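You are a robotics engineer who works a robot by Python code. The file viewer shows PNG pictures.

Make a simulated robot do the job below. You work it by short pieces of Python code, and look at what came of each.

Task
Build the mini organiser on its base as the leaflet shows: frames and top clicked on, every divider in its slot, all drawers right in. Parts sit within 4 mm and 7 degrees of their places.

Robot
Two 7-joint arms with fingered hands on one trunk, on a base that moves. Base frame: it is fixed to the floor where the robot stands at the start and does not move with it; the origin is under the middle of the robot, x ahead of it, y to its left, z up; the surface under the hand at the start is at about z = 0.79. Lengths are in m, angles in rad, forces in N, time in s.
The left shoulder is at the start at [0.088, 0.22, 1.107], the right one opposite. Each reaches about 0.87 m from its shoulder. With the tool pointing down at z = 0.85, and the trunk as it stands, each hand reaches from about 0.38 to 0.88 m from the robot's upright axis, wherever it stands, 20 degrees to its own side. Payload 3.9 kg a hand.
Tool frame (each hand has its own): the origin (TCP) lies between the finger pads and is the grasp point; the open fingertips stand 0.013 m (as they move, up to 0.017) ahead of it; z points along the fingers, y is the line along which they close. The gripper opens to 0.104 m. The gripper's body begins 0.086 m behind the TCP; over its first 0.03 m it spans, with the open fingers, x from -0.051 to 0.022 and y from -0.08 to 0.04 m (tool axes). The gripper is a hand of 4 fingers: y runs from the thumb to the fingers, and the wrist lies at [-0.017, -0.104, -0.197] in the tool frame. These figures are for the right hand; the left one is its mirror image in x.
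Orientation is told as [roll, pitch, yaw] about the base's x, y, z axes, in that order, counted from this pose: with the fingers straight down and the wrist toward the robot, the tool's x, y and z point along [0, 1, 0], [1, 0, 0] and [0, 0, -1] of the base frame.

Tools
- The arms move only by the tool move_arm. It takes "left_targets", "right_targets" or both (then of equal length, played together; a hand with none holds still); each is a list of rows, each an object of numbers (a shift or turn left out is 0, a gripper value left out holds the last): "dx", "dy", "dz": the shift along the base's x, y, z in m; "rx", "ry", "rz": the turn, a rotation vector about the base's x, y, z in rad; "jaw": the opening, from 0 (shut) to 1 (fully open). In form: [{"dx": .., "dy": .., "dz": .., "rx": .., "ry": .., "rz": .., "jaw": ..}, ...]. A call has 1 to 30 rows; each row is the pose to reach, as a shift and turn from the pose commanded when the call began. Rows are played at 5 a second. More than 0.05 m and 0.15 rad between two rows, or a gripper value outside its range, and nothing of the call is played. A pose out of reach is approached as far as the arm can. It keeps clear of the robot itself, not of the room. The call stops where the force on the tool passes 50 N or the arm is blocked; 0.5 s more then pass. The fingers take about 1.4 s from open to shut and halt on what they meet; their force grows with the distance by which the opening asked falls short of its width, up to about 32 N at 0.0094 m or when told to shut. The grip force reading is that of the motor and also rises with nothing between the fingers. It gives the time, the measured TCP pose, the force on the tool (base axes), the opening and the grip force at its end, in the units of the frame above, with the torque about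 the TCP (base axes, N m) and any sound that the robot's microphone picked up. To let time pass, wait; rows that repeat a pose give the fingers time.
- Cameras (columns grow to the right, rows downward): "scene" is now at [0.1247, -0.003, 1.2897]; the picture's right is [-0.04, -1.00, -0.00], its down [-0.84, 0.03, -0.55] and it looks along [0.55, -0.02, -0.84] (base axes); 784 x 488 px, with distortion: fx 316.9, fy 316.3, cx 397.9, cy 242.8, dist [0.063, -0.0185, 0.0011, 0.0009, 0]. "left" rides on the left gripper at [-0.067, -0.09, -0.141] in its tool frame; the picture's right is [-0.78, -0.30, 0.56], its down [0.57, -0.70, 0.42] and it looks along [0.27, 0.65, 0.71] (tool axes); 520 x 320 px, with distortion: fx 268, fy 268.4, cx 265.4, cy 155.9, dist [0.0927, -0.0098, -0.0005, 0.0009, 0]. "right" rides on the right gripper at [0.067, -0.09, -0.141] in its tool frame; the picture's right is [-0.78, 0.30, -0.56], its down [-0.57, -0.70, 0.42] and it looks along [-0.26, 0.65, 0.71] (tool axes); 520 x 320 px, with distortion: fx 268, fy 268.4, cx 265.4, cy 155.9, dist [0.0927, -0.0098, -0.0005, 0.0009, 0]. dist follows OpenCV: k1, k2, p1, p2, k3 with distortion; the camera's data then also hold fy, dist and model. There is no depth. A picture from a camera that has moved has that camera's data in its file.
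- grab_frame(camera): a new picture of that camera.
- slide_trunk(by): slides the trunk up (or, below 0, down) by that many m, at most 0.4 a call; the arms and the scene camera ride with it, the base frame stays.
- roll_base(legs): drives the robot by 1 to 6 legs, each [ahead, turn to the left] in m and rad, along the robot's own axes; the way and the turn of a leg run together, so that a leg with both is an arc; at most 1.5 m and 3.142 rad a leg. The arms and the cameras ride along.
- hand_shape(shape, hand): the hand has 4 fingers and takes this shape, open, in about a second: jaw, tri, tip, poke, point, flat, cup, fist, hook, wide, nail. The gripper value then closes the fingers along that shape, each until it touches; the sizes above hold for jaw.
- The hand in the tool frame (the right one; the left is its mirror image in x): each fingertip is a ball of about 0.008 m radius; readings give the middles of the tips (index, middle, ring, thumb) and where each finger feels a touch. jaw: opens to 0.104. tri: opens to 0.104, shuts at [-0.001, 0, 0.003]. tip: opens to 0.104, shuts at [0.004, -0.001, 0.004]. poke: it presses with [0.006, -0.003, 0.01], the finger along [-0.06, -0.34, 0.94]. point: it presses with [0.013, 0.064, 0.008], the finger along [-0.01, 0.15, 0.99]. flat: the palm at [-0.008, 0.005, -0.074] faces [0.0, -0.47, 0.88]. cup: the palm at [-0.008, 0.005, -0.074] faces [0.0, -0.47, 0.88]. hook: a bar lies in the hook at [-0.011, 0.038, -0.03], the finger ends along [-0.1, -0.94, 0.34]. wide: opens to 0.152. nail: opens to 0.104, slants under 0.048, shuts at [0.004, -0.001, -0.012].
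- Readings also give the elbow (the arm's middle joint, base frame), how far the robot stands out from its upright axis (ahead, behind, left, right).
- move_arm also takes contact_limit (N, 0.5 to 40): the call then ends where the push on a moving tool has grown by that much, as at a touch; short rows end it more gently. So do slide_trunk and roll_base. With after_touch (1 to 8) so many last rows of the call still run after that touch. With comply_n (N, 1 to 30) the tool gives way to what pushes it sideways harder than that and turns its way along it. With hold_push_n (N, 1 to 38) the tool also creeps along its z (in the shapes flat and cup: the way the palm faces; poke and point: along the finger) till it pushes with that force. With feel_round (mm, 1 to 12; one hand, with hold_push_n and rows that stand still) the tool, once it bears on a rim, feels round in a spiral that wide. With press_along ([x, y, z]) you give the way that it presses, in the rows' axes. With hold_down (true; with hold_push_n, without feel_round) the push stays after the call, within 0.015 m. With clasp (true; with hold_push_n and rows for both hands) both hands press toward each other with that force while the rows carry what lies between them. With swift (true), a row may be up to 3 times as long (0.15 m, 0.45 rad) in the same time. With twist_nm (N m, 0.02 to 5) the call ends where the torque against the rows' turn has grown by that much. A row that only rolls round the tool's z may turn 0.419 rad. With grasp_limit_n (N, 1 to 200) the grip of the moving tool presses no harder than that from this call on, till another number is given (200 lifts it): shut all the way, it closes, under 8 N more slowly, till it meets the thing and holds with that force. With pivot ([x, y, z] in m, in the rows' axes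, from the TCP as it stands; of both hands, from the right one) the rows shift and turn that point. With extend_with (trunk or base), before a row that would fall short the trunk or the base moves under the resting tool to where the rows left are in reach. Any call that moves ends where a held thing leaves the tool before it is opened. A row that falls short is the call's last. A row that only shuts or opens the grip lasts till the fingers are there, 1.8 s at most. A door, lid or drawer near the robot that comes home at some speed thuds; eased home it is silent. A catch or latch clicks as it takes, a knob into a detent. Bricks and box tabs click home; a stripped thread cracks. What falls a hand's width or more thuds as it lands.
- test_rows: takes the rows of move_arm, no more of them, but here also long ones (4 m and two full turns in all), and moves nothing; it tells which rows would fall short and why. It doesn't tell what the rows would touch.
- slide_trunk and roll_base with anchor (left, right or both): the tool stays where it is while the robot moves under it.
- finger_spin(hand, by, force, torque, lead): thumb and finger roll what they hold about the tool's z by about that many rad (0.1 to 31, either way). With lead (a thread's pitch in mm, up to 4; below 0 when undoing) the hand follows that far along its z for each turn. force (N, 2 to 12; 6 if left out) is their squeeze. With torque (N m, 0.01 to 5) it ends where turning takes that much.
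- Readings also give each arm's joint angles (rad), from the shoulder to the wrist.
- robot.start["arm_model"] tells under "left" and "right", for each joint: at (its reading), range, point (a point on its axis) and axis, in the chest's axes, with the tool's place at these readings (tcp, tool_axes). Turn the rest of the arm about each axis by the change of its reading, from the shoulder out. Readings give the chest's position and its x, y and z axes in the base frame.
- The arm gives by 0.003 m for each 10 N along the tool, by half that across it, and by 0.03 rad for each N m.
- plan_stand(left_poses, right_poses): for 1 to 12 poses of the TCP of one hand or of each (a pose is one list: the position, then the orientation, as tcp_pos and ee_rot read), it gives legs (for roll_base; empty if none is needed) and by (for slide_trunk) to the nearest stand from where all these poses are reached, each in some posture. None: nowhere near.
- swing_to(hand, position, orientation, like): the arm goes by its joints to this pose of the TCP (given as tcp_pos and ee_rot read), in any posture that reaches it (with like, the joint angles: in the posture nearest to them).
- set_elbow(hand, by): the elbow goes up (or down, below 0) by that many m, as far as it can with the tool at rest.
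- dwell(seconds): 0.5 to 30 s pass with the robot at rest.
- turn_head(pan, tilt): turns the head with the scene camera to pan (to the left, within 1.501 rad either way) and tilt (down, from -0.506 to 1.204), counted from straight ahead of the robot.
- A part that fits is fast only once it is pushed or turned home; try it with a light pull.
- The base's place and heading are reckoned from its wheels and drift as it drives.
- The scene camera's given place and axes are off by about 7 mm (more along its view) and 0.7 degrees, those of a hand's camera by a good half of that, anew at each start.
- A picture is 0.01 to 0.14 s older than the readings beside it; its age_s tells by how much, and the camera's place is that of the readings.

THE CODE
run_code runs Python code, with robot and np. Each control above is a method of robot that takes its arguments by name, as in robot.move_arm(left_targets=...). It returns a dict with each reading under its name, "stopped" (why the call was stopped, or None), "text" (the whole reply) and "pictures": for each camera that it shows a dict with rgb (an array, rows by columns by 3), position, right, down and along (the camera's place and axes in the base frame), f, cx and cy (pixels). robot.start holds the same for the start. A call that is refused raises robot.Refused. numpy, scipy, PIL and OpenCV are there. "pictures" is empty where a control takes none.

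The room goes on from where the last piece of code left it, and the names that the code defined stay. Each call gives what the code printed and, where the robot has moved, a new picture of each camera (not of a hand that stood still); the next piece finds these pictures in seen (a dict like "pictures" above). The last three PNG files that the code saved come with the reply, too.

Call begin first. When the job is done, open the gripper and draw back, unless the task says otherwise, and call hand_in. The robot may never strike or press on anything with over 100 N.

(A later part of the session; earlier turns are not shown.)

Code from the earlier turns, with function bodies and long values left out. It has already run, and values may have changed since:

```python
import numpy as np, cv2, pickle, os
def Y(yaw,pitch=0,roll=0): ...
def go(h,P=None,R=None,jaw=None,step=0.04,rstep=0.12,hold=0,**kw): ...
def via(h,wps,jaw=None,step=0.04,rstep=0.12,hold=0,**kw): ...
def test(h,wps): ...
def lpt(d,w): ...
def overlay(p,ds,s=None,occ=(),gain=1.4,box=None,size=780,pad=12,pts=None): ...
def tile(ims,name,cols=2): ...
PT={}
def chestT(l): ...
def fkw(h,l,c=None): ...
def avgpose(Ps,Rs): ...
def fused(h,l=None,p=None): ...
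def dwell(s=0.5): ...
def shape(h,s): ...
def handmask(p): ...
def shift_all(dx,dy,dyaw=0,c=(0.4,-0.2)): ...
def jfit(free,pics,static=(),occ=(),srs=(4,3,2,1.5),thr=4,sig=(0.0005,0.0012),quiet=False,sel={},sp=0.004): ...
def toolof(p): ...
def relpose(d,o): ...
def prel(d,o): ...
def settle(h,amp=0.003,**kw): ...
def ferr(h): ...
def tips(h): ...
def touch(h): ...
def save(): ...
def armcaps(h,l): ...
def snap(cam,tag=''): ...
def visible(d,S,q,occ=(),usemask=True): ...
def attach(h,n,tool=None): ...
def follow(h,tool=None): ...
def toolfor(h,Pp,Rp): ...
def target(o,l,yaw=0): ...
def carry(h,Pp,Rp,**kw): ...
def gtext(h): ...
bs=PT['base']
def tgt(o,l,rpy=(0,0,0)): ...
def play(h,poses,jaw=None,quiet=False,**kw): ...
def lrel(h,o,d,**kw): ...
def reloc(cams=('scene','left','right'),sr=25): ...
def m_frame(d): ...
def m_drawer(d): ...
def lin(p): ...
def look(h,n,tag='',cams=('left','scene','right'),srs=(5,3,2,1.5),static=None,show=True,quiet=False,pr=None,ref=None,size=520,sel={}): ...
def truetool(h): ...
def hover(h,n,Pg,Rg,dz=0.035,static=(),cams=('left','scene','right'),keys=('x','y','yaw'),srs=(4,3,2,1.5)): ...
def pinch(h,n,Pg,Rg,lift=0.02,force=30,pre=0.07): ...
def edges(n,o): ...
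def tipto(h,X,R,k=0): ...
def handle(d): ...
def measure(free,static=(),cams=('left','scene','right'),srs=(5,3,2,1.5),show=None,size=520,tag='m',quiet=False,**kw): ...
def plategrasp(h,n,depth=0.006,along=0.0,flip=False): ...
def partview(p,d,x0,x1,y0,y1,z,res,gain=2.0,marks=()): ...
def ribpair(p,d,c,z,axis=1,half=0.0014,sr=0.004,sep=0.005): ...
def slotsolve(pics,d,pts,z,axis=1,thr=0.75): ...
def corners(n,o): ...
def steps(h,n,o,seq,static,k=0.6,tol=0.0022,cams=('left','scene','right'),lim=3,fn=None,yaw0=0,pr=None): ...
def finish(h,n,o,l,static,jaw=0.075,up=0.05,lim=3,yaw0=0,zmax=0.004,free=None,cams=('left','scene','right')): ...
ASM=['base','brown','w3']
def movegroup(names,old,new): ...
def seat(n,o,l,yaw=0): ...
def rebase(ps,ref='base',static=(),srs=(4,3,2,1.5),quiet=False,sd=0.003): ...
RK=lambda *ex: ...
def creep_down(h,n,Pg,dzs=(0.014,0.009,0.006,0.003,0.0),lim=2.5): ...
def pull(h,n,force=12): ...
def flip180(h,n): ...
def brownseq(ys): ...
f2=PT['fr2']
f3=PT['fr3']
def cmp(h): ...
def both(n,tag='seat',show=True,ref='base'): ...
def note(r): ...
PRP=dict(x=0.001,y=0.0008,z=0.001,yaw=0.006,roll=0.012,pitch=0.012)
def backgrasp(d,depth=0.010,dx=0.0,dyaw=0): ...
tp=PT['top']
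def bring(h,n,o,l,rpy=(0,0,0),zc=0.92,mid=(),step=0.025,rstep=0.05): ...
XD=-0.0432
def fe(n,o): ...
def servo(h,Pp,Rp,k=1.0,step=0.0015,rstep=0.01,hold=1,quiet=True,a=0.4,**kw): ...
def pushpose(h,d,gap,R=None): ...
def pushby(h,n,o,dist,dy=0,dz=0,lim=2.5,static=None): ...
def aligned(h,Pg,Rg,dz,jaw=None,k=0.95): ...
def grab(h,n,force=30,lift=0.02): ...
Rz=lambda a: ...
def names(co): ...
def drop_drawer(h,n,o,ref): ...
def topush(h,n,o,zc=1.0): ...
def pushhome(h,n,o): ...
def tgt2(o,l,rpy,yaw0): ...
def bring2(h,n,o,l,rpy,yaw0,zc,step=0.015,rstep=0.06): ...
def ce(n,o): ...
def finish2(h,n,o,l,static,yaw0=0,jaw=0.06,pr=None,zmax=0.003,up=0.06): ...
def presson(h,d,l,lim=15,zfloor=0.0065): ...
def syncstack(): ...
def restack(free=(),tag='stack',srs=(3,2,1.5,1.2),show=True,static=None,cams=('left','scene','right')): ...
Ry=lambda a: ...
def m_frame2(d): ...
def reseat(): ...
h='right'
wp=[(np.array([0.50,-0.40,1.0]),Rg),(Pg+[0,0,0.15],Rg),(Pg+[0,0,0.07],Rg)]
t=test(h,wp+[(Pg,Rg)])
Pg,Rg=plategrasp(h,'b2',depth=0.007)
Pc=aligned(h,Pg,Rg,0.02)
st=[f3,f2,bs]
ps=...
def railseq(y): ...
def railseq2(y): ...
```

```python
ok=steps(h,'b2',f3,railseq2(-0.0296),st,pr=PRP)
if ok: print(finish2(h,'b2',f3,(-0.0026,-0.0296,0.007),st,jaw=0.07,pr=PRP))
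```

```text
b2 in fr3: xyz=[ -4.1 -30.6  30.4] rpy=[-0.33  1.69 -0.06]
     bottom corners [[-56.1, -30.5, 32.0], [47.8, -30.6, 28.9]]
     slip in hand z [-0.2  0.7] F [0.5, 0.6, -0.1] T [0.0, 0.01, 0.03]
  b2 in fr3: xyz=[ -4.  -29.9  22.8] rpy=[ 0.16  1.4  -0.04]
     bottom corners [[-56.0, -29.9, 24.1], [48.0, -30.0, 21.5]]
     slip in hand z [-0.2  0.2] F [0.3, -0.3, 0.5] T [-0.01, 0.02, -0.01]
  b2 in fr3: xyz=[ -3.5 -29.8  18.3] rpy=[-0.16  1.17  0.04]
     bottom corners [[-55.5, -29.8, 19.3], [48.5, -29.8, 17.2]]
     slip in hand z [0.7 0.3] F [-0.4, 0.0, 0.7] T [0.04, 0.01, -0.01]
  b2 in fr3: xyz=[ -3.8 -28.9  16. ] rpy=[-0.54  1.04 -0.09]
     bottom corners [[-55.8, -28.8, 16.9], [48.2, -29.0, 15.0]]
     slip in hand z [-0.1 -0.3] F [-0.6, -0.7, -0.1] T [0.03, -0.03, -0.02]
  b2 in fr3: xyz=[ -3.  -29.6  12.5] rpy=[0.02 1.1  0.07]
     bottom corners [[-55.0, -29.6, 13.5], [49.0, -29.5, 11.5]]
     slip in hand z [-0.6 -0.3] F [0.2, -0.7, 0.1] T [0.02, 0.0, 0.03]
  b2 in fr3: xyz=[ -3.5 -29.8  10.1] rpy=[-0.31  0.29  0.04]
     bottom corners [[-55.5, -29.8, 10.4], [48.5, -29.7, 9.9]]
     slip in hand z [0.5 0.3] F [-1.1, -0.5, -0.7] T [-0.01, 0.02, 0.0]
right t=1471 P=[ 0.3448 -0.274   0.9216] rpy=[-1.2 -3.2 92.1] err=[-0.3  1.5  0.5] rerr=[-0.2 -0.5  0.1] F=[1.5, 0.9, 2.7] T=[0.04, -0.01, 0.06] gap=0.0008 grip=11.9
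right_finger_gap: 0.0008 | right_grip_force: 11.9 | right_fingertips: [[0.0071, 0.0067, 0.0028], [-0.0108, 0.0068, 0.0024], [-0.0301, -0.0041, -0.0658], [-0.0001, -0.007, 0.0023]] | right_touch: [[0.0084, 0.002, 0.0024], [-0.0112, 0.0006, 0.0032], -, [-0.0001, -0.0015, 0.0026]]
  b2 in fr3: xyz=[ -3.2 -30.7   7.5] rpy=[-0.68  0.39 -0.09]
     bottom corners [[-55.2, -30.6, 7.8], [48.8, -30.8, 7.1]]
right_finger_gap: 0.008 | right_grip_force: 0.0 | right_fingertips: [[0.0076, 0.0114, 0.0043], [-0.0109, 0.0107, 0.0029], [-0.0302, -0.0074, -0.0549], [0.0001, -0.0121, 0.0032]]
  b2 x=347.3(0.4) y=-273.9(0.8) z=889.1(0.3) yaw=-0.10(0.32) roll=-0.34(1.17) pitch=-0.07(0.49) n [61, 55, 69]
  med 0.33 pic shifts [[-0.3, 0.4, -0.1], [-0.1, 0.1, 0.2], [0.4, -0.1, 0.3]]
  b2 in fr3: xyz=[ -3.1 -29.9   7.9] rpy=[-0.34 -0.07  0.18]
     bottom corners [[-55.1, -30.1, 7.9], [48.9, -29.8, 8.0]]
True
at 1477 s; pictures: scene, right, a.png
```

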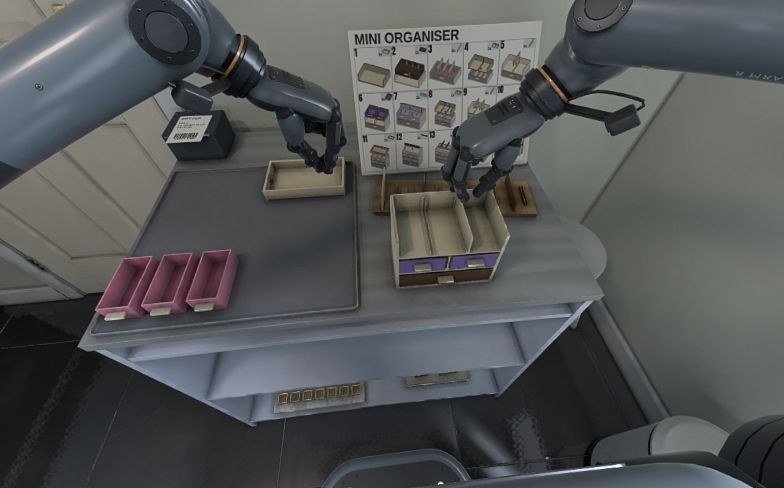

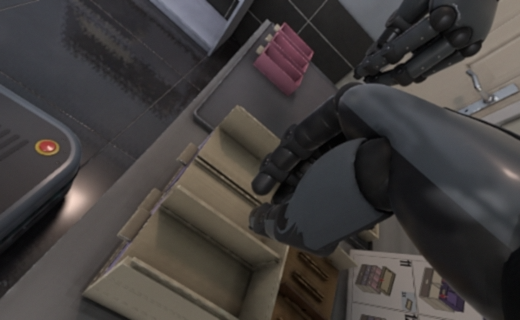

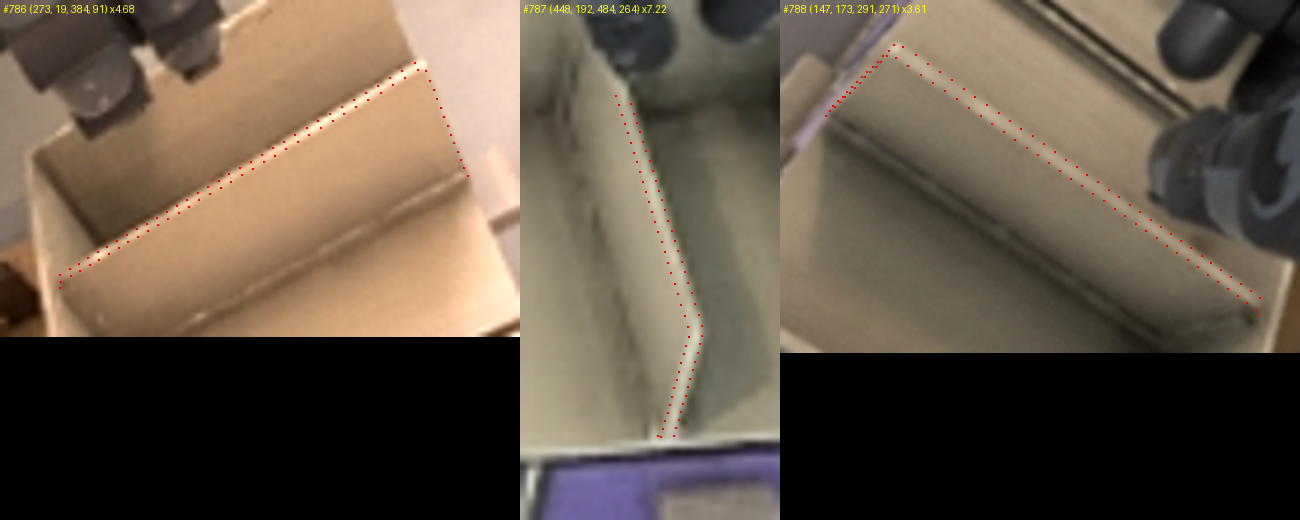

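```python
seat('b2',f3,(-0.003,-0.0296,0.0078)); ASM.append('b2'); f3['f']=0.0073; f3['fh']=0.005; save()
go('left',np.array([0.385,-0.025,1.02]),Y(-75),step=0.015,quiet=True)
Pg,Rg=plategrasp(h,'b1',depth=0.007)
wp=[(np.array([0.36,-0.27,1.02]),Y(88)),(np.array([0.52,-0.22,1.01]),Rg),(Pg+[0,0,0.15],Rg),(Pg+[0,0,0.07],Rg)]
t=test(h,wp+[(Pg,Rg)]); print(t[:100])
if t.startswith('every'):
    via(h,wp,jaw=0.08,step=0.015,rstep=0.07,quiet=True)
    ps=hover(h,'b1',Pg,Rg,dz=0.03,static=[f3,f2,bs,tp],keys=dict(x=0.002,y=0.001,yaw=0.005,roll=0.03))
    Pg,Rg=plategrasp(h,'b1',depth=0.007)
    Pc=aligned(h,Pg,Rg,0.02)
    st=[f3,f2,bs,PT['b2']]
    if creep_down(h,'b1',Pc,dzs=(0.014,0.009,0.006,0.003,0.0)) and pull(h,'b1'):
        ps=look(h,'b1',static=[tp]+st,ref=f3); cmp(h)
        if bring2(h,'b1',f3,(-0.005,0.0295,0.066),(0,1.3,0),0,zc=0.965):
            ps=look(h,'b1',static=st,ref=f3); corners('b1',f3); cmp(h)
```

```text
every row is in reach
right fingertips at the last pose, as now bent (base frame): [[0.538, -0.133, 
ferr [ 1.79  2.14 -1.24 -0.04 -0.51  0.41]
  b1 x=545.3(0.4) y=-148.4(0.4) yaw=-7.21(0.23) roll=0.36(0.64) n [0, 79, 66]
  med 0.27 pic shifts [[0.1, 0.0, -0.3], [-0.0, 0.2, 0.2], [0.3, -0.2, 0.3]]
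tips in part [[-6.2, 16.1, 60.0], [11.5, 17.0, 60.2], [30.3, -1.8, 118.7], [2.1, -8.9, 61.3]]
offset [ 1.7  1.6 -1.3]
0.014 idx [-7.7 11.6 45. ] mid [10.  12.6 45.1] thumb [  0.6 -13.3  46.3] [-0.4, 0.1, 0.4] []
0.009 idx [-7.8 12.4 39.6] mid [ 9.9 13.3 39.7] thumb [  0.5 -12.6  40.9] [0.3, 1.1, 0.2] []
0.006 idx [-7.7 11.  36. ] mid [10.  11.9 36.2] thumb [  0.6 -14.   37.3] [-0.7, -0.1, -0.4] []
0.003 idx [-7.4 11.8 33.2] mid [10.3 12.8 33.3] thumb [  0.9 -13.1  34.5] [-0.1, 0.1, -0.2] []
0.0 idx [-6.8 12.  30.1] mid [10.9 12.9 30.2] thumb [  1.5 -13.   31.4] [0.3, 0.4, -0.3] []
right_finger_gap: 0.0012 | right_grip_force: 11.6 | right_fingertips: [[0.0067, 0.0068, 0.0039], [-0.0111, 0.0072, 0.0022], [-0.03, -0.0058, -0.0628], [0.0001, -0.0064, 0.0023]] | right_touch: [[0.0067, 0.002, 0.0038], [-0.0109, 0.0012, 0.0028], -, [-0.0004, -0.0004, 0.0019]]
right t=1498 P=[ 0.5434 -0.1489  0.8849] rpy=[-0.6 -0.1 83.3] err=[-0.3  1.2 -0.1] rerr=[-0.  -0.6  0.5] F=[0.3, 0.2, 0.5] T=[-0.01, 0.0, 0.02] gap=0.0013 grip=12.2
right_finger_gap: 0.0009 | right_grip_force: 11.6 | right_fingertips: [[0.0067, 0.0068, 0.0039], [-0.0112, 0.0069, 0.0038], [-0.0303, -0.0039, -0.0638], [0.0001, -0.0064, 0.0023]] | right_touch: [[0.0078, 0.0022, 0.0029], [-0.0106, 0.0016, 0.0027], -, [0.0004, -0.0005, 0.0019]]
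  b1 x=544.1(0.6) y=-151.1(0.6) z=850.8(1.2) yaw=-9.31(0.63) roll=-2.28(0.72) pitch=-0.53(1.15) n [0, 78, 55]
  med 0.27 pic shifts [[-0.1, 0.0, -0.2], [-0.0, 0.2, 0.2], [0.4, 0.0, 0.2]]
  b1 in fr3: xyz=[193.   93.9 -30.3] rpy=[-2.28 -0.53 -9.03]
  true-cmd [ 0.4  1.3 -1.5] [-0.04 -0.53  0.41]  fused-cmd [-0.5  1.2 -1.2] [-0.02 -0.49  0.46]  inhand [ 0.1 -2.2 32.6] [ -2.33  -0.01 -92.52]
right t=1506 P=[ 0.3475 -0.2105  0.9799] rpy=[ 1.  -2.4 92.2] err=[1.  3.1 0. ] rerr=[ 0.  -0.2  0.1] F=[0.6, -0.2, -0.8] T=[0.01, 0.0, 0.03] gap=0.0002 grip=11.7
right_finger_gap: 0.0002 | right_grip_force: 12.2 | right_fingertips: [[0.0067, 0.0068, 0.0039], [-0.0111, 0.0067, 0.0036], [-0.0303, -0.0039, -0.0638], [0.0, -0.0083, 0.0038]] | right_touch: [[0.008, 0.0018, 0.0035], [-0.011, 0.0014, 0.0031], -, [-0.0004, -0.0025, 0.0023]]
  b1 x=346.8(0.3) y=-213.6(0.3) z=946.1(0.3) yaw=-0.40(0.42) roll=-0.86(0.59) pitch=0.37(0.46) n [69, 62, 52]
  med 0.31 pic shifts [[0.0, 0.1, -0.1], [-0.1, 0.1, 0.2], [0.0, -0.0, 0.3]]
  b1 in fr3: xyz=[-4.  30.4 65. ] rpy=[-0.86  0.37 -0.12]
     bottom corners [[-55.9, 30.5, 65.3], [48.0, 30.3, 64.6]]
  true-cmd [0.  1.1 0.3] [ 0.01 -0.33  0.1 ]  fused-cmd [-0.1  1.1  0.5] [ 0.02 -0.28  0.1 ]  inhand [-0.8 -2.5 33.9] [ -3.2   -0.61 -92.71]
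at 1509 s; pictures: scene, right, left, a.png
```

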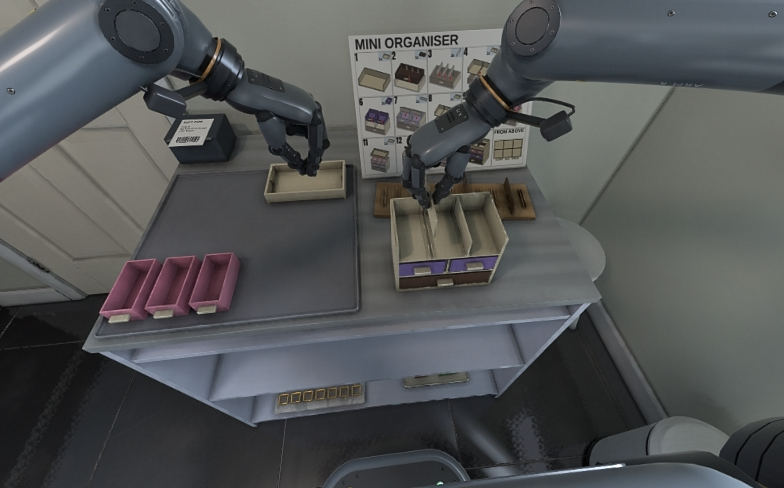

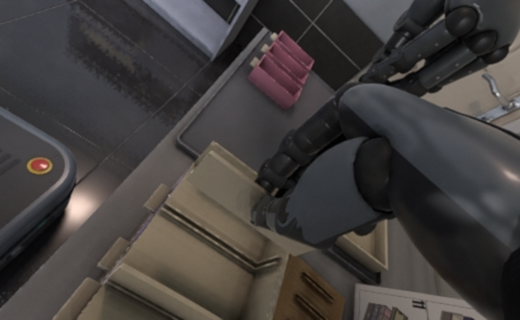

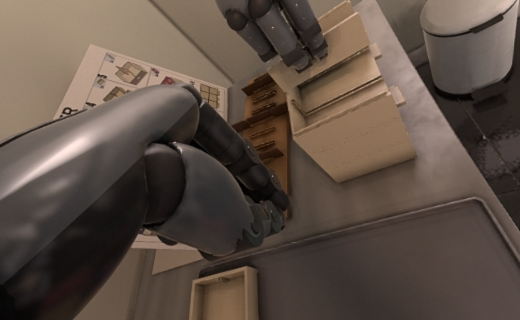

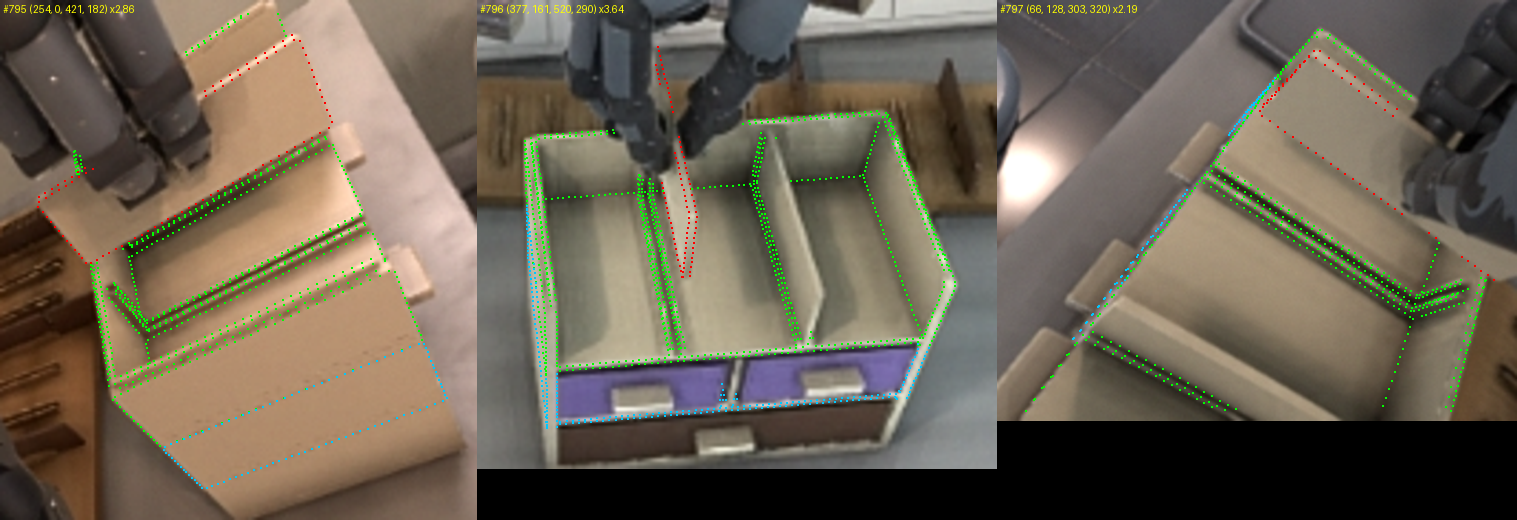

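```python
ok=steps(h,'b1',f3,railseq(0.0295),st,pr=PRP)
if ok: ok=steps(h,'b1',f3,railseq2(0.0295),st,pr=PRP)
print(ok)
```

```text
b1 in fr3: xyz=[-3.6 30.1 57.8] rpy=[ 0.19  0.63 -0.08]
     bottom corners [[-55.6, 30.2, 58.4], [48.3, 30.1, 57.3]]
     slip in hand z [-0.  -0.1] F [-0.5, -0.2, -0.3] T [0.02, -0.06, 0.04]
  b1 in fr3: xyz=[-4.  30.6 53.6] rpy=[0.27 1.04 0.02]
     bottom corners [[-55.9, 30.6, 54.6], [48.0, 30.7, 52.7]]
     slip in hand z [ 0.1 -0.2] F [0.1, 0.4, -0.4] T [-0.02, -0.04, 0.01]
  b1 in fr3: xyz=[-3.4 30.  49.8] rpy=[0.19 1.51 0.19]
     bottom corners [[-55.4, 29.8, 51.2], [48.5, 30.2, 48.4]]
     slip in hand z [-1.1 -0.3] F [-0.9, -1.0, -0.2] T [-0.02, 0.02, 0.0]
  b1 in fr3: xyz=[-4.5 28.6 47.1] rpy=[-0.35  1.97  0.39]
     bottom corners [[-56.5, 28.2, 48.9], [47.4, 28.9, 45.3]]
     slip in hand z [-0.3  0.5] F [-0.9, -0.9, -0.2] T [0.01, 0.02, 0.0]
  b1 in fr3: xyz=[-4.2 29.9 43.9] rpy=[0.07 0.77 0.39]
     bottom corners [[-56.2, 29.6, 44.6], [47.8, 30.3, 43.2]]
     slip in hand z [ 0.8 -0.3] F [0.6, 1.1, -0.1] T [0.02, -0.01, -0.02]
  b1 in fr3: xyz=[-4.4 29.  41.6] rpy=[0.12 1.34 0.14]
     bottom corners [[-56.4, 28.8, 42.9], [47.6, 29.1, 40.4]]
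     slip in hand z [0.4 0.4] F [-0.2, 0.4, 0.2] T [-0.01, 0.02, -0.01]
  b1 in fr3: xyz=[-4.  29.1 38.7] rpy=[0.27 1.33 0.23]
     bottom corners [[-56.0, 28.8, 39.9], [48.0, 29.3, 37.5]]
     slip in hand z [-0.3 -0.3] F [0.2, 0.7, -0.2] T [-0.03, 0.02, 0.0]
  b1 in fr3: xyz=[-3.5 29.8 30.8] rpy=[-0.43  1.45 -0.2 ]
     bottom corners [[-55.5, 29.9, 32.1], [48.5, 29.6, 29.5]]
     slip in hand z [-0.2  0.6] F [0.5, 0.7, 0.2] T [-0.02, -0.01, 0.01]
  b1 in fr3: xyz=[-3.8 28.5 24.2] rpy=[0.31 1.86 0.02]
     bottom corners [[-55.8, 28.5, 25.9], [48.2, 28.5, 22.5]]
     slip in hand z [-0.1  0.7] F [0.5, -0.4, 0.1] T [0.01, -0.01, 0.01]
  b1 in fr3: xyz=[-3.7 29.  19.2] rpy=[-0.49  1.19  0.1 ]
     bottom corners [[-55.7, 29.0, 20.3], [48.3, 29.1, 18.2]]
     slip in hand z [-0.5 -0.2] F [0.3, 0.5, 0.2] T [-0.03, 0.02, 0.03]
  b1 in fr3: xyz=[-4.  30.1 15.8] rpy=[-0.36  1.03 -0.14]
     bottom corners [[-56.0, 30.2, 16.7], [48.0, 30.0, 14.8]]
     slip in hand z [-0.1 -0.4] F [0.1, -0.4, 0.2] T [-0.03, 0.0, -0.05]
  b1 in fr3: xyz=[-3.9 29.8 11.9] rpy=[-0.27  1.05 -0.07]
     bottom corners [[-55.9, 29.9, 12.9], [48.1, 29.7, 11.0]]
     slip in hand z [-0.3 -0.2] F [-0.1, -0.3, -0.3] T [0.02, -0.01, 0.01]
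  b1 in fr3: xyz=[-3.9 30.3 10.6] rpy=[ 0.24  0.57 -0.11]
     bottom corners [[-55.9, 30.4, 11.1], [48.1, 30.2, 10.1]]
     slip in hand z [0. 0.] F [0.2, 0.8, -0.2] T [-0.04, 0.01, -0.02]
True
at 1526 s; pictures: scene, right, a.png
```

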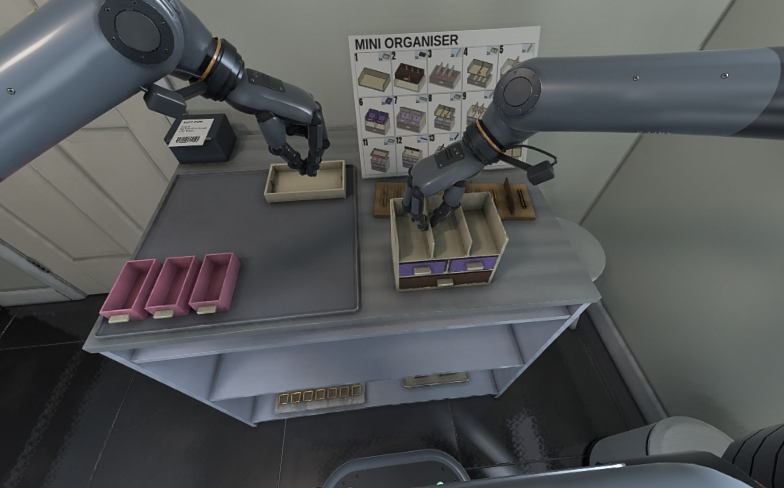

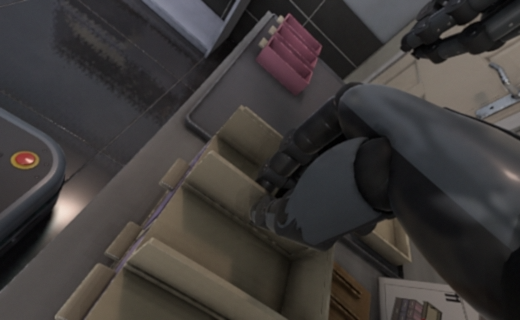

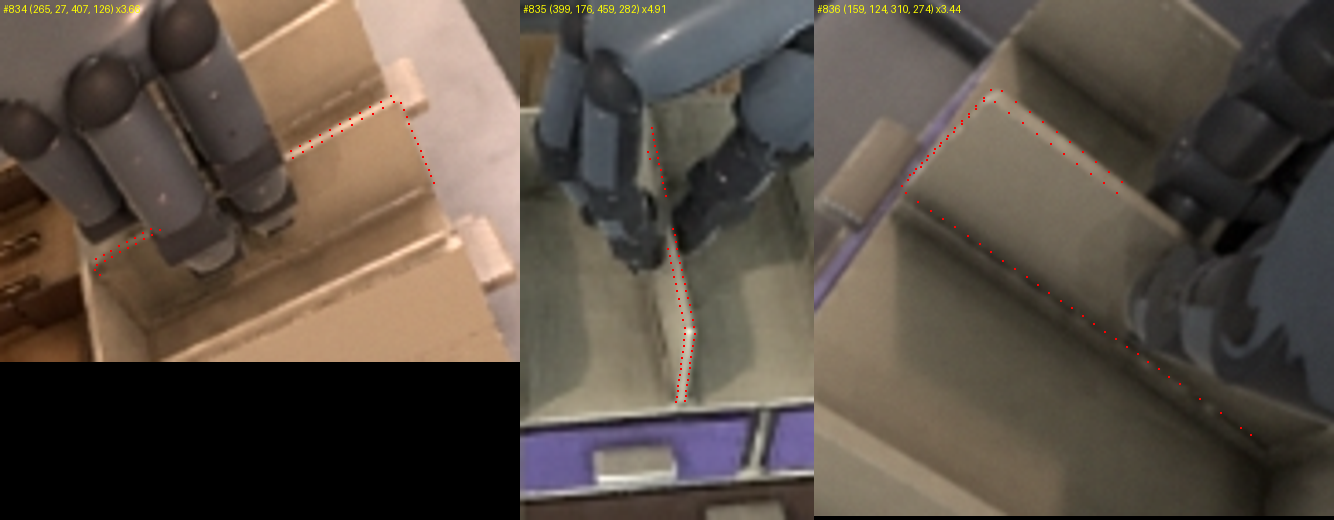

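```python
ok=finish2(h,'b1',f3,(-0.0025,0.0295,0.0075),st,jaw=0.07,pr=PRP); print(ok)
if ok:
    seat('b1',f3,(-0.003,0.0295,0.0078)); ASM.append('b1'); save()
    via(h,[(np.array([0.35,-0.23,1.03]),Y(90)),(np.array([0.39,-0.46,1.03]),Y(85))],step=0.02,rstep=0.07,quiet=True)
    h='left'; p1,p2,p3=PT['pink1'],PT['pink2'],PT['pink3']
    Pg,Rg=backgrasp(p1)
    wp=[(np.array([0.40,0.06,1.0]),Y(-50)),(Pg+[0,0,0.14],Rg),(Pg+[0,0,0.07],Rg)]
    t=test(h,wp+[(Pg,Rg)]); print(t[:200])
    if t.startswith('every'):
        via(h,wp,jaw=0.1,step=0.02,rstep=0.07,quiet=True); go(h,Pg+[0,0,0.035],Rg,step=0.01,quiet=True); settle(h,0.002); dwell()
        ps=[snap(c_,'pinks') for c_ in ('left','scene','right')]
        jfit([(p_,['x','y','yaw','W']) for p_ in (p1,p2,p3)],ps,static=[tp,f3,f2,bs],occ=PT.values(),srs=(6,4,3,2,1.5))
        tile([overlay(p,[p1,p2,p3],occ=PT.values(),size=520,pts=tips(h)) for p in ps],'b.png',3)
```

```text
STOP stopped in row 5 (right hand): the force on the tool changed by as much as was asked; the comma
right t=1527 P=[ 0.3477 -0.2145  0.9224] rpy=[-0.5 -4.  91.5] err=[ 0.2  0.9 -0.4] rerr=[ 0.3 -0.6 -0. ] F=[-0.3, -0.7, 2.0] T=[0.04, 0.0, 0.01] gap=0.0002 grip=12.5
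right_finger_gap: 0.0002 | right_grip_force: 12.5 | right_fingertips: [[0.0067, 0.0068, 0.0039], [-0.0111, 0.0069, 0.0033], [-0.0303, -0.0039, -0.0638], [-0.0003, -0.007, 0.0039]] | right_touch: [[0.0058, 0.0011, 0.0035], [-0.0106, 0.0016, 0.0037], -, [-0.0003, -0.0015, 0.0029]]
  b1 in fr3: xyz=[-2.9 30.   8.1] rpy=[ 0.07  0.01 -0.12]
     bottom corners [[-54.9, 30.1, 8.1], [49.1, 29.9, 8.1]]
right_finger_gap: 0.0078 | right_grip_force: 0.1 | right_fingertips: [[0.0078, 0.0113, 0.0048], [-0.0108, 0.0126, 0.0042], [-0.0299, -0.0065, -0.0553], [0.0, -0.012, 0.0036]]
  b1 x=348.3(0.5) y=-215.2(0.4) z=889.2(0.3) yaw=-0.36(0.28) roll=-1.27(0.70) pitch=-0.13(0.47) n [61, 85, 66]
  med 0.31 pic shifts [[-0.3, -0.0, 0.1], [-0.0, 0.1, 0.2], [-0.1, 0.3, -0.0]]
  b1 in fr3: xyz=[-2.4 28.9  8. ] rpy=[-1.27 -0.13 -0.08]
     bottom corners [[-54.4, 28.9, 7.9], [49.6, 28.8, 8.1]]
True
every row is in reach
left fingertips at the last pose, as now bent (base frame): [[0.399, 0.161, 0.819], [0.397, 0.179, 0.82], [0.391, 0.198, 0.887], [0.391, 0.169, 0.82]]
  pink1 x=340.8(0.4) y=173.7(0.3) yaw=-0.10(0.32) W=49.8(0.3) n [96, 243, 102]
  pink2 x=340.8(0.4) y=241.7(0.4) yaw=0.06(0.40) W=50.1(0.5) n [63, 235, 3]
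  pink3 x=340.8(0.5) y=310.2(0.7) yaw=0.14(0.58) W=50.4(1.1) n [17, 172, 0]
  med 0.33 pic shifts [[-0.0, 0.4, -0.1], [-0.1, 0.1, 0.3], [0.2, 0.3, 0.4]]
at 1546 s; pictures: scene, right, left, a.png, b.png
```

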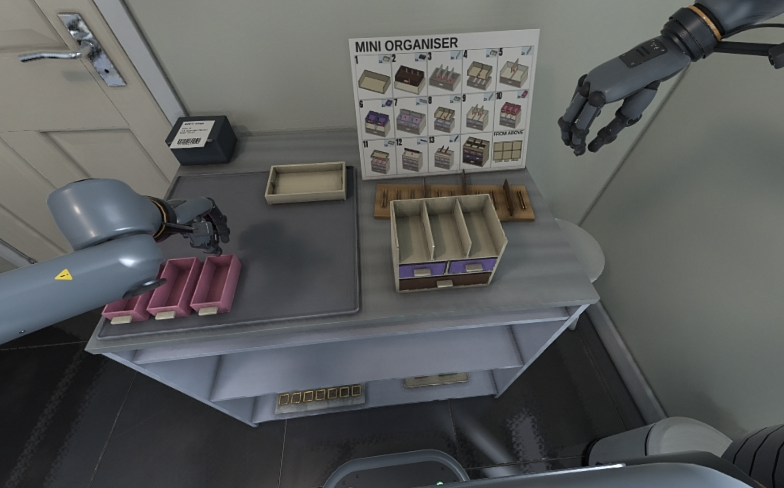

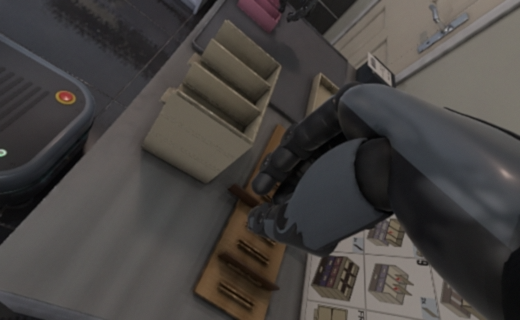

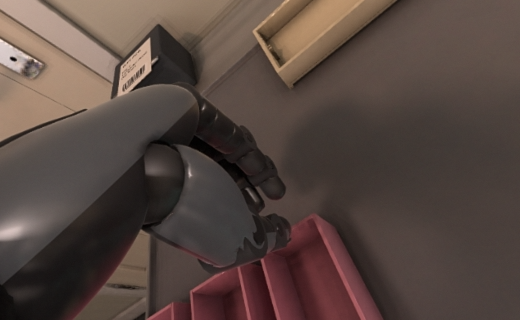

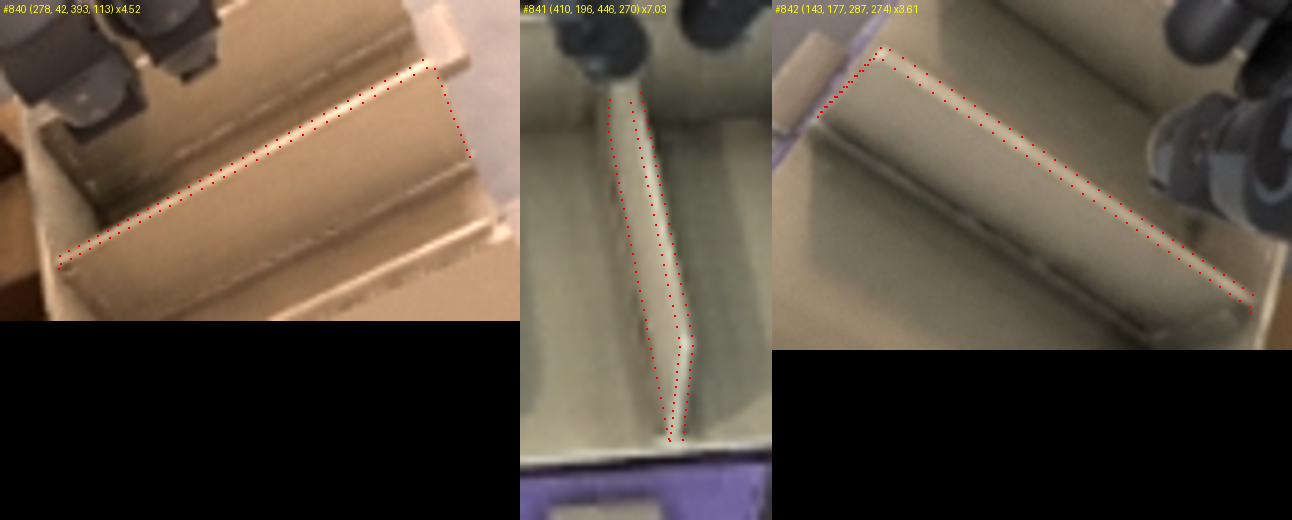

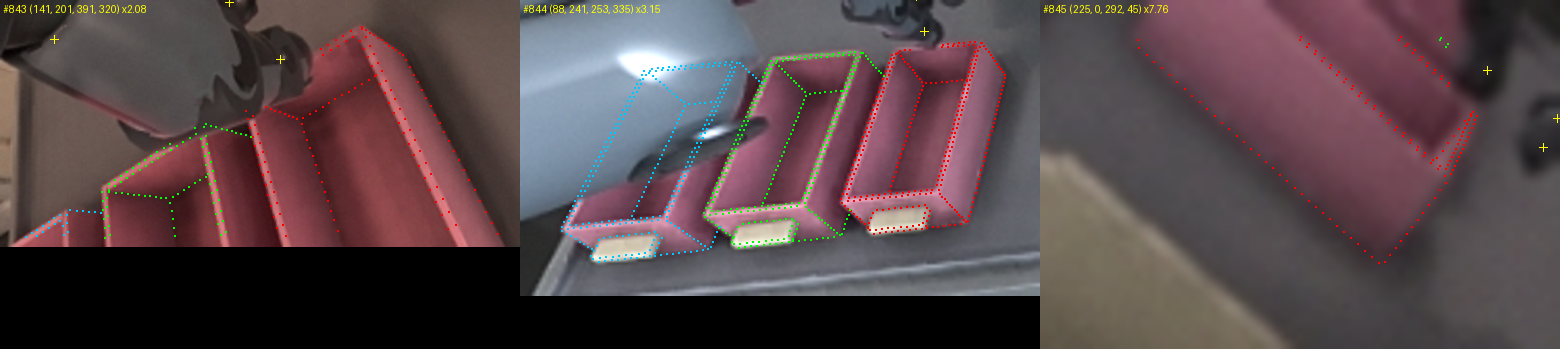

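```python
import time
for p_ in (p1,p2,p3): p_['W']=0.0499
def takedrawer(n,static):
    d=PT[n]; Pg,Rg=backgrasp(d,depth=0.010); Pg=Pg+[0,-0.0015,0]
    Pc=aligned(h,Pg,Rg,0.022)
    if creep_down(h,n,Pc,dzs=(0.018,0.012,0.006,0.0)) and grab(h,n):
        ps=look(h,n,static=static,ref=f3); cmp(h); print((lpt(d,tips(h))*1000).round(1)); return True
st=[f3,f2,bs,PT['b1'],PT['b2']]
if takedrawer('pink1',[tp,p2,f3,f2,bs]):
    if bring(h,'pink1',f3,(XD-0.004,-0.058+0.004,0.07),zc=0.96):
        ps=look(h,'pink1',static=st,ref=f3); edges('pink1',f3); cmp(h)
        ok=steps(h,'pink1',f3,[((XD,-0.058,z),(0,0,0)) for z in (0.063,0.058,0.054)],st,fn=fe)
```

```text
offset [ 6.  -6.5 -0.5]
0.018 idx [63.3 -9.6 43.9] mid [63.9 10.3 44.8] thumb [35.7 -0.8 45.4] [0.1, -0.4, -0.6] []
0.012 idx [ 63.9 -10.2  37.5] mid [64.5  9.7 38.4] thumb [36.4 -1.4 38.9] [0.0, 0.2, 0.0] []
0.006 idx [ 64.  -10.9  32.5] mid [64.6  9.  33.4] thumb [36.5 -2.1 33.9] [0.0, 0.1, 0.4] []
0.0 idx [ 63.9 -10.1  24.4] mid [64.5  9.8 25.4] thumb [36.4 -1.3 25.9] [0.0, -0.3, -0.3] []
left_finger_gap: 0.0001 | left_grip_force: 30.1 | left_fingertips: [[-0.0072, 0.0055, 0.0035], [0.0116, 0.0058, 0.0034], [0.03, -0.0064, -0.0597], [0.0, -0.0064, 0.0022]] | left_touch: [[-0.0079, 0.0023, 0.003], [0.0111, 0.0013, 0.0028], -, [0.0012, -0.0017, 0.0017]]
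left t=1555 P=[0.3901 0.1728 0.8421] rpy=[ 0.1 -1.4 -0.2] err=[ 4.8 -5.5 -0.8] rerr=[ 0.1 -1.4 -0.1] F=[0.1, -0.1, 0.5] T=[-0.02, -0.01, 0.0] gap=0.0001 grip=30.2
left_finger_gap: 0.0001 | left_grip_force: 30.5 | left_fingertips: [[-0.0072, 0.0055, 0.0035], [0.0116, 0.0058, 0.0034], [0.0302, -0.0054, -0.064], [0.0, -0.0064, 0.0022]] | left_touch: [[-0.0079, 0.0018, 0.0036], [0.0108, 0.001, 0.0027], -, [0.0005, -0.0007, 0.0024]]
  pink1 x=341.4(0.8) y=171.8(0.4) z=812.9(0.6) yaw=2.57(0.36) roll=-1.93(0.33) pitch=0.28(0.74) n [60, 212, 55]
  med 0.32 pic shifts [[-0.0, 0.2, -0.2], [-0.0, 0.1, 0.2], [0.1, 0.3, 0.3]]
  pink1 in fr3: xyz=[-11.2 415.7 -68.3] rpy=[-1.93  0.28  2.86]
  true-cmd [ 5.2 -6.2 -0.6] [ 0.07 -1.39 -0.07]  fused-cmd [ 5.6 -6.4 -0.7] [ 0.05 -1.43 -0.1 ]  inhand [ -0.6 -49.8  28.2] [-1.94  1.67  2.74]
[[ 54.6 -10.4  25.9]
 [ 55.8   8.3  26.6]
 [ 43.5  25.2  94.3]
 [ 43.   -2.7  27.1]]
left t=1562 P=[ 0.3576 -0.308   0.9805] rpy=[ 2.3 -2.9 -3.3] err=[ 5.5 -7.1 -0.3] rerr=[ 0.2 -1.4 -0.2] F=[-0.2, -0.2, -1.2] T=[-0.02, -0.05, 0.01] gap=0.0001 grip=29.5
left_finger_gap: 0.0001 | left_grip_force: 30.0 | left_fingertips: [[-0.0072, 0.0055, 0.0035], [0.0112, 0.0067, 0.0037], [0.03, -0.0046, -0.0646], [0.0, -0.0063, 0.0018]] | left_touch: [[-0.0069, 0.0019, 0.0029], [0.0104, 0.0008, 0.003], -, [0.0006, -0.0008, 0.0015]]
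  pink1 x=306.2(0.4) y=-305.0(0.3) z=951.1(0.5) yaw=0.35(0.33) roll=0.06(0.37) pitch=0.47(0.55) n [63, 132, 166]
  med 0.33 pic shifts [[0.3, -0.6, 0.4], [-0.1, 0.1, 0.2], [0.4, 0.3, 0.1]]
  pink1 in fr3: xyz=[-44.1 -61.2  69.9] rpy=[0.06 0.47 0.63]
     left edge y,z [[-36.8, 70.4], [-35.7, 69.5]] right edge [[-86.7, 70.3], [-85.6, 69.5]]
  true-cmd [ 5.  -6.8 -1.2] [ 0.19 -1.4  -0.14]  fused-cmd [ 4.4 -6.3 -1.5] [ 0.25 -1.36 -0.17]  inhand [ -1.3 -52.4  25.7] [-2.03  3.57  3.44]
  pink1 in fr3: xyz=[-42.6 -58.8  62. ] rpy=[-0.08 -0.11  0.22]
     left edge y,z [[-34.0, 61.8], [-33.6, 62.0]] right edge [[-83.9, 61.9], [-83.5, 62.1]]
  true-cmd [ 4.8 -6.4 -1. ] [ 0.23 -1.6   0.12]  fused-cmd [ 5.3 -5.7 -1.1] [ 0.23 -1.57  0.11]  inhand [ -1.3 -52.5  26. ] [-2.18  3.87  3.43]
     slip in hand z [-0.   0.5] F [0.2, -0.1, 0.3] T [0.02, -0.02, 0.01]
  pink1 in fr3: xyz=[-43.3 -58.4  57.9] rpy=[-0.1   0.2   0.45]
     left edge y,z [[-33.8, 58.1], [-33.0, 57.7]] right edge [[-83.7, 58.1], [-82.9, 57.8]]
  true-cmd [ 4.4 -6.1 -0.6] [ 0.12 -1.46  0.24]  fused-cmd [ 5.3 -5.5 -0.3] [ 0.13 -1.48  0.21]  inhand [ -1.3 -52.5  26.1] [-2.2   4.19  3.62]
     slip in hand z [-0.2  0.4] F [-0.3, 0.1, -0.4] T [0.0, -0.03, 0.03]
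  pink1 in fr3: xyz=[-43.6 -58.3  55.8] rpy=[-0.08 -0.23 -0.69]
     left edge y,z [[-32.7, 55.6], [-33.9, 56.0]] right edge [[-82.6, 55.6], [-83.8, 56.0]]
  true-cmd [ 4.2 -6.4 -0.4] [ 0.05 -1.18  0.  ]  fused-cmd [ 5.1 -5.2 -0.1] [ 0.06 -1.22 -0.  ]  inhand [ -1.2 -52.5  24.8] [-2.2   3.72  3.04]
     slip in hand z [-0.9 -1.7] F [-0.6, 0.4, -0.6] T [0.02, -0.01, -0.01]
at 1570 s; pictures: scene, left, a.png
```

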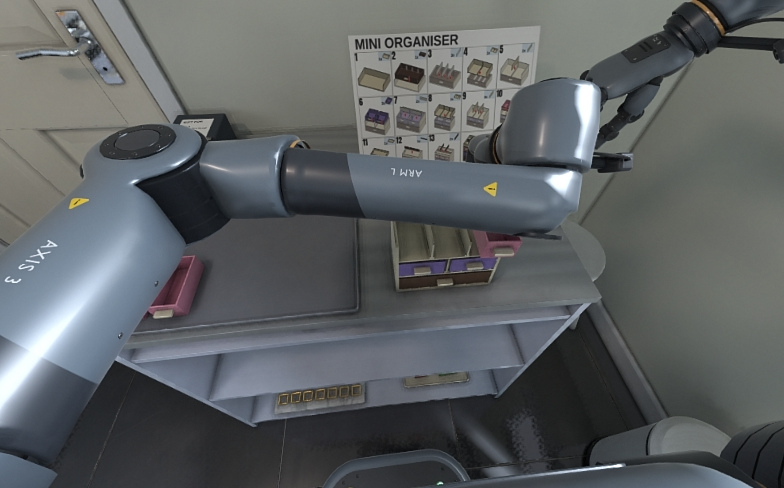

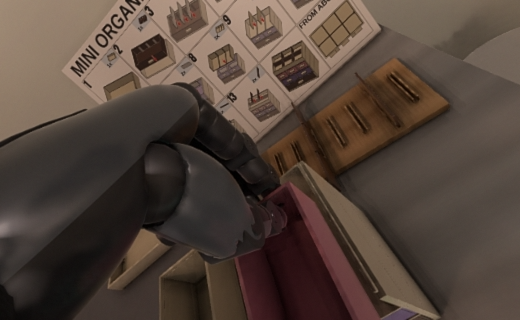

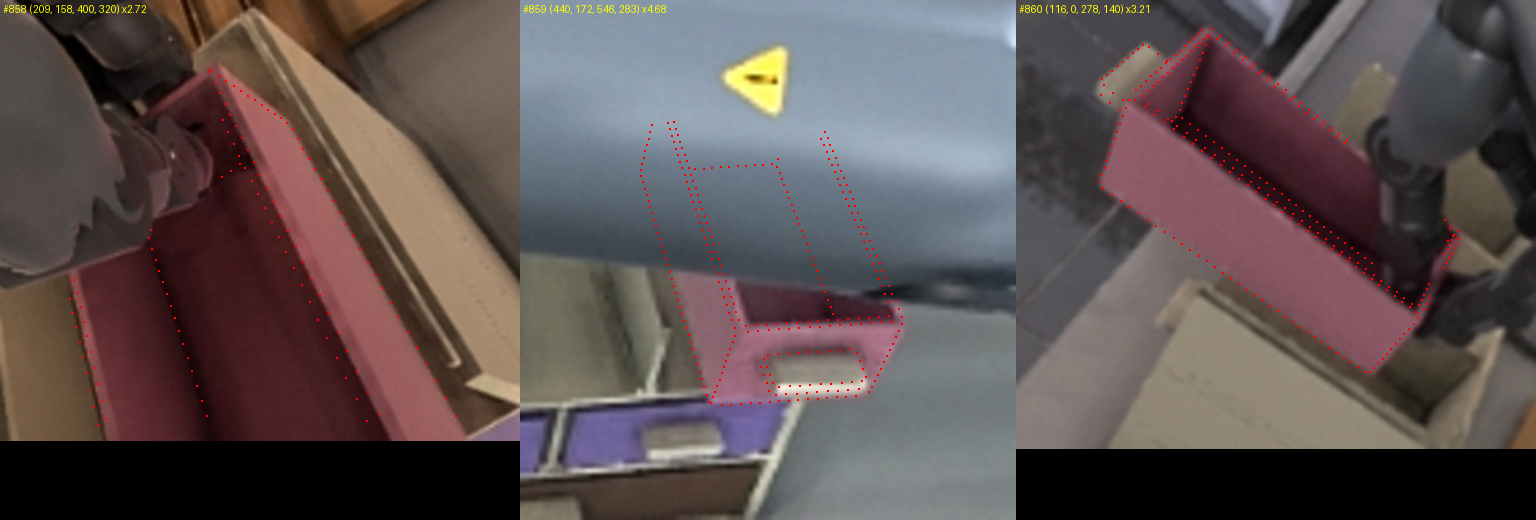

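```python
PRD=dict(x=0.001,y=0.001,z=0.001,yaw=0.006,roll=0.008,pitch=0.008)
def pinkseq(yt,yb,x=XD-0.001): return [((x,yt,z),(0,0,0)) for z in (0.0505,0.046,0.041,0.033)]+[((x,(yt+yb)/2,z),(0,0,0)) for z in (0.025,0.018)]+[((x,yb,z),(0,0,0)) for z in (0.0145,0.0115,0.0087)]
ok=steps(h,'pink1',f3,pinkseq(-0.0577,-0.0592),st,fn=edges,pr=PRD); print(ok,gtext(h)); cmp(h)
```

```text
pink1 in fr3: xyz=[-43.6 -57.4  51.1] rpy=[ 0.12 -0.29 -0.16]
     left edge y,z [[-32.3, 50.9], [-32.6, 51.4]] right edge [[-82.2, 50.7], [-82.5, 51.3]]
     slip in hand z [-0.1 -0.1] F [-0.3, -0.2, -0.5] T [0.04, -0.02, 0.01]
  pink1 in fr3: xyz=[-42.9 -57.6  45.4] rpy=[ 0.38 -0.36 -0.08]
     left edge y,z [[-32.6, 45.2], [-32.8, 45.9]] right edge [[-82.5, 44.9], [-82.7, 45.5]]
     slip in hand z [-0.2 -0.4] F [0.0, -0.6, 0.2] T [0.01, -0.02, 0.0]
  pink1 in fr3: xyz=[-43.5 -57.3  40.9] rpy=[ 0.03  0.06 -0.14]
     left edge y,z [[-32.2, 40.9], [-32.4, 40.8]] right edge [[-82.1, 40.9], [-82.3, 40.8]]
     slip in hand z [-0.1 -0.2] F [-0.2, 0.7, 0.1] T [0.0, -0.02, 0.02]
  pink1 in fr3: xyz=[-44.5 -57.9  32.4] rpy=[0.16 0.04 0.38]
     left edge y,z [[-33.2, 32.5], [-32.6, 32.4]] right edge [[-83.1, 32.4], [-82.5, 32.3]]
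     slip in hand z [0.3 0.3] F [-0.2, 0.0, -1.3] T [0.0, 0.02, 0.04]
  pink1 in fr3: xyz=[-44.1 -57.8  23.5] rpy=[0.22 0.09 0.33]
     left edge y,z [[-33.2, 23.7], [-32.6, 23.5]] right edge [[-83.1, 23.5], [-82.5, 23.3]]
     slip in hand z [0.1 0.2] F [-0.3, 0.3, -0.6] T [0.0, 0.02, 0.0]
  pink1 in fr3: xyz=[-44.1 -57.5  19.1] rpy=[ 0.35 -0.07 -0.1 ]
     left edge y,z [[-32.5, 19.2], [-32.7, 19.3]] right edge [[-82.4, 18.9], [-82.6, 19.0]]
     slip in hand z [ 0.1 -0.2] F [-0.8, 1.5, 0.5] T [-0.01, 0.0, -0.01]
  pink1 in fr3: xyz=[-43.9 -58.   15.1] rpy=[-0.41 -0.21 -0.08]
     left edge y,z [[-33.0, 14.7], [-33.1, 15.1]] right edge [[-82.9, 15.1], [-83.0, 15.4]]
     slip in hand z [0.4 0.2] F [0.2, 2.6, 0.9] T [-0.04, 0.01, -0.01]
  pink1 in fr3: xyz=[-44.5 -59.8  11.1] rpy=[-0.07 -0.15 -0.2 ]
     left edge y,z [[-34.7, 10.9], [-35.0, 11.2]] right edge [[-84.6, 11.0], [-84.9, 11.2]]
     slip in hand z [0.  0.1] F [-0.5, 1.9, 0.2] T [-0.03, -0.01, 0.02]
  pink1 in fr3: xyz=[-44.3 -59.4   8.9] rpy=[-0.13 -0.28 -0.16]
     left edge y,z [[-34.3, 8.6], [-34.6, 9.1]] right edge [[-84.2, 8.7], [-84.5, 9.2]]
     slip in hand z [0.6 0.4] F [-0.5, 1.0, 0.0] T [-0.03, 0.0, 0.02]
True left_finger_gap: 0.0001 | left_grip_force: 30.1 | left_fingertips: [[-0.0072, 0.006, 0.0029], [0.0112, 0.0051, 0.003], [0.03, -0.0046, -0.0646], [-0.0001, -0.0067, 0.0025]] | left_touch: [[-0.007, 0.0004, 0.0027], [0.0105, 0.0003, 0.0034], -, [0.0, -0.0008, 0.0029]]
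  true-cmd [ 4.4 -5.8  0.1] [ 0.19 -1.71 -0.15]  fused-cmd [ 5.4 -6.  -0.5] [ 0.16 -1.7  -0.19]  inhand [ -0.1 -52.2  25.5] [-1.76  3.26  3.06]
at 1583 s; pictures: scene, left, a.png
```

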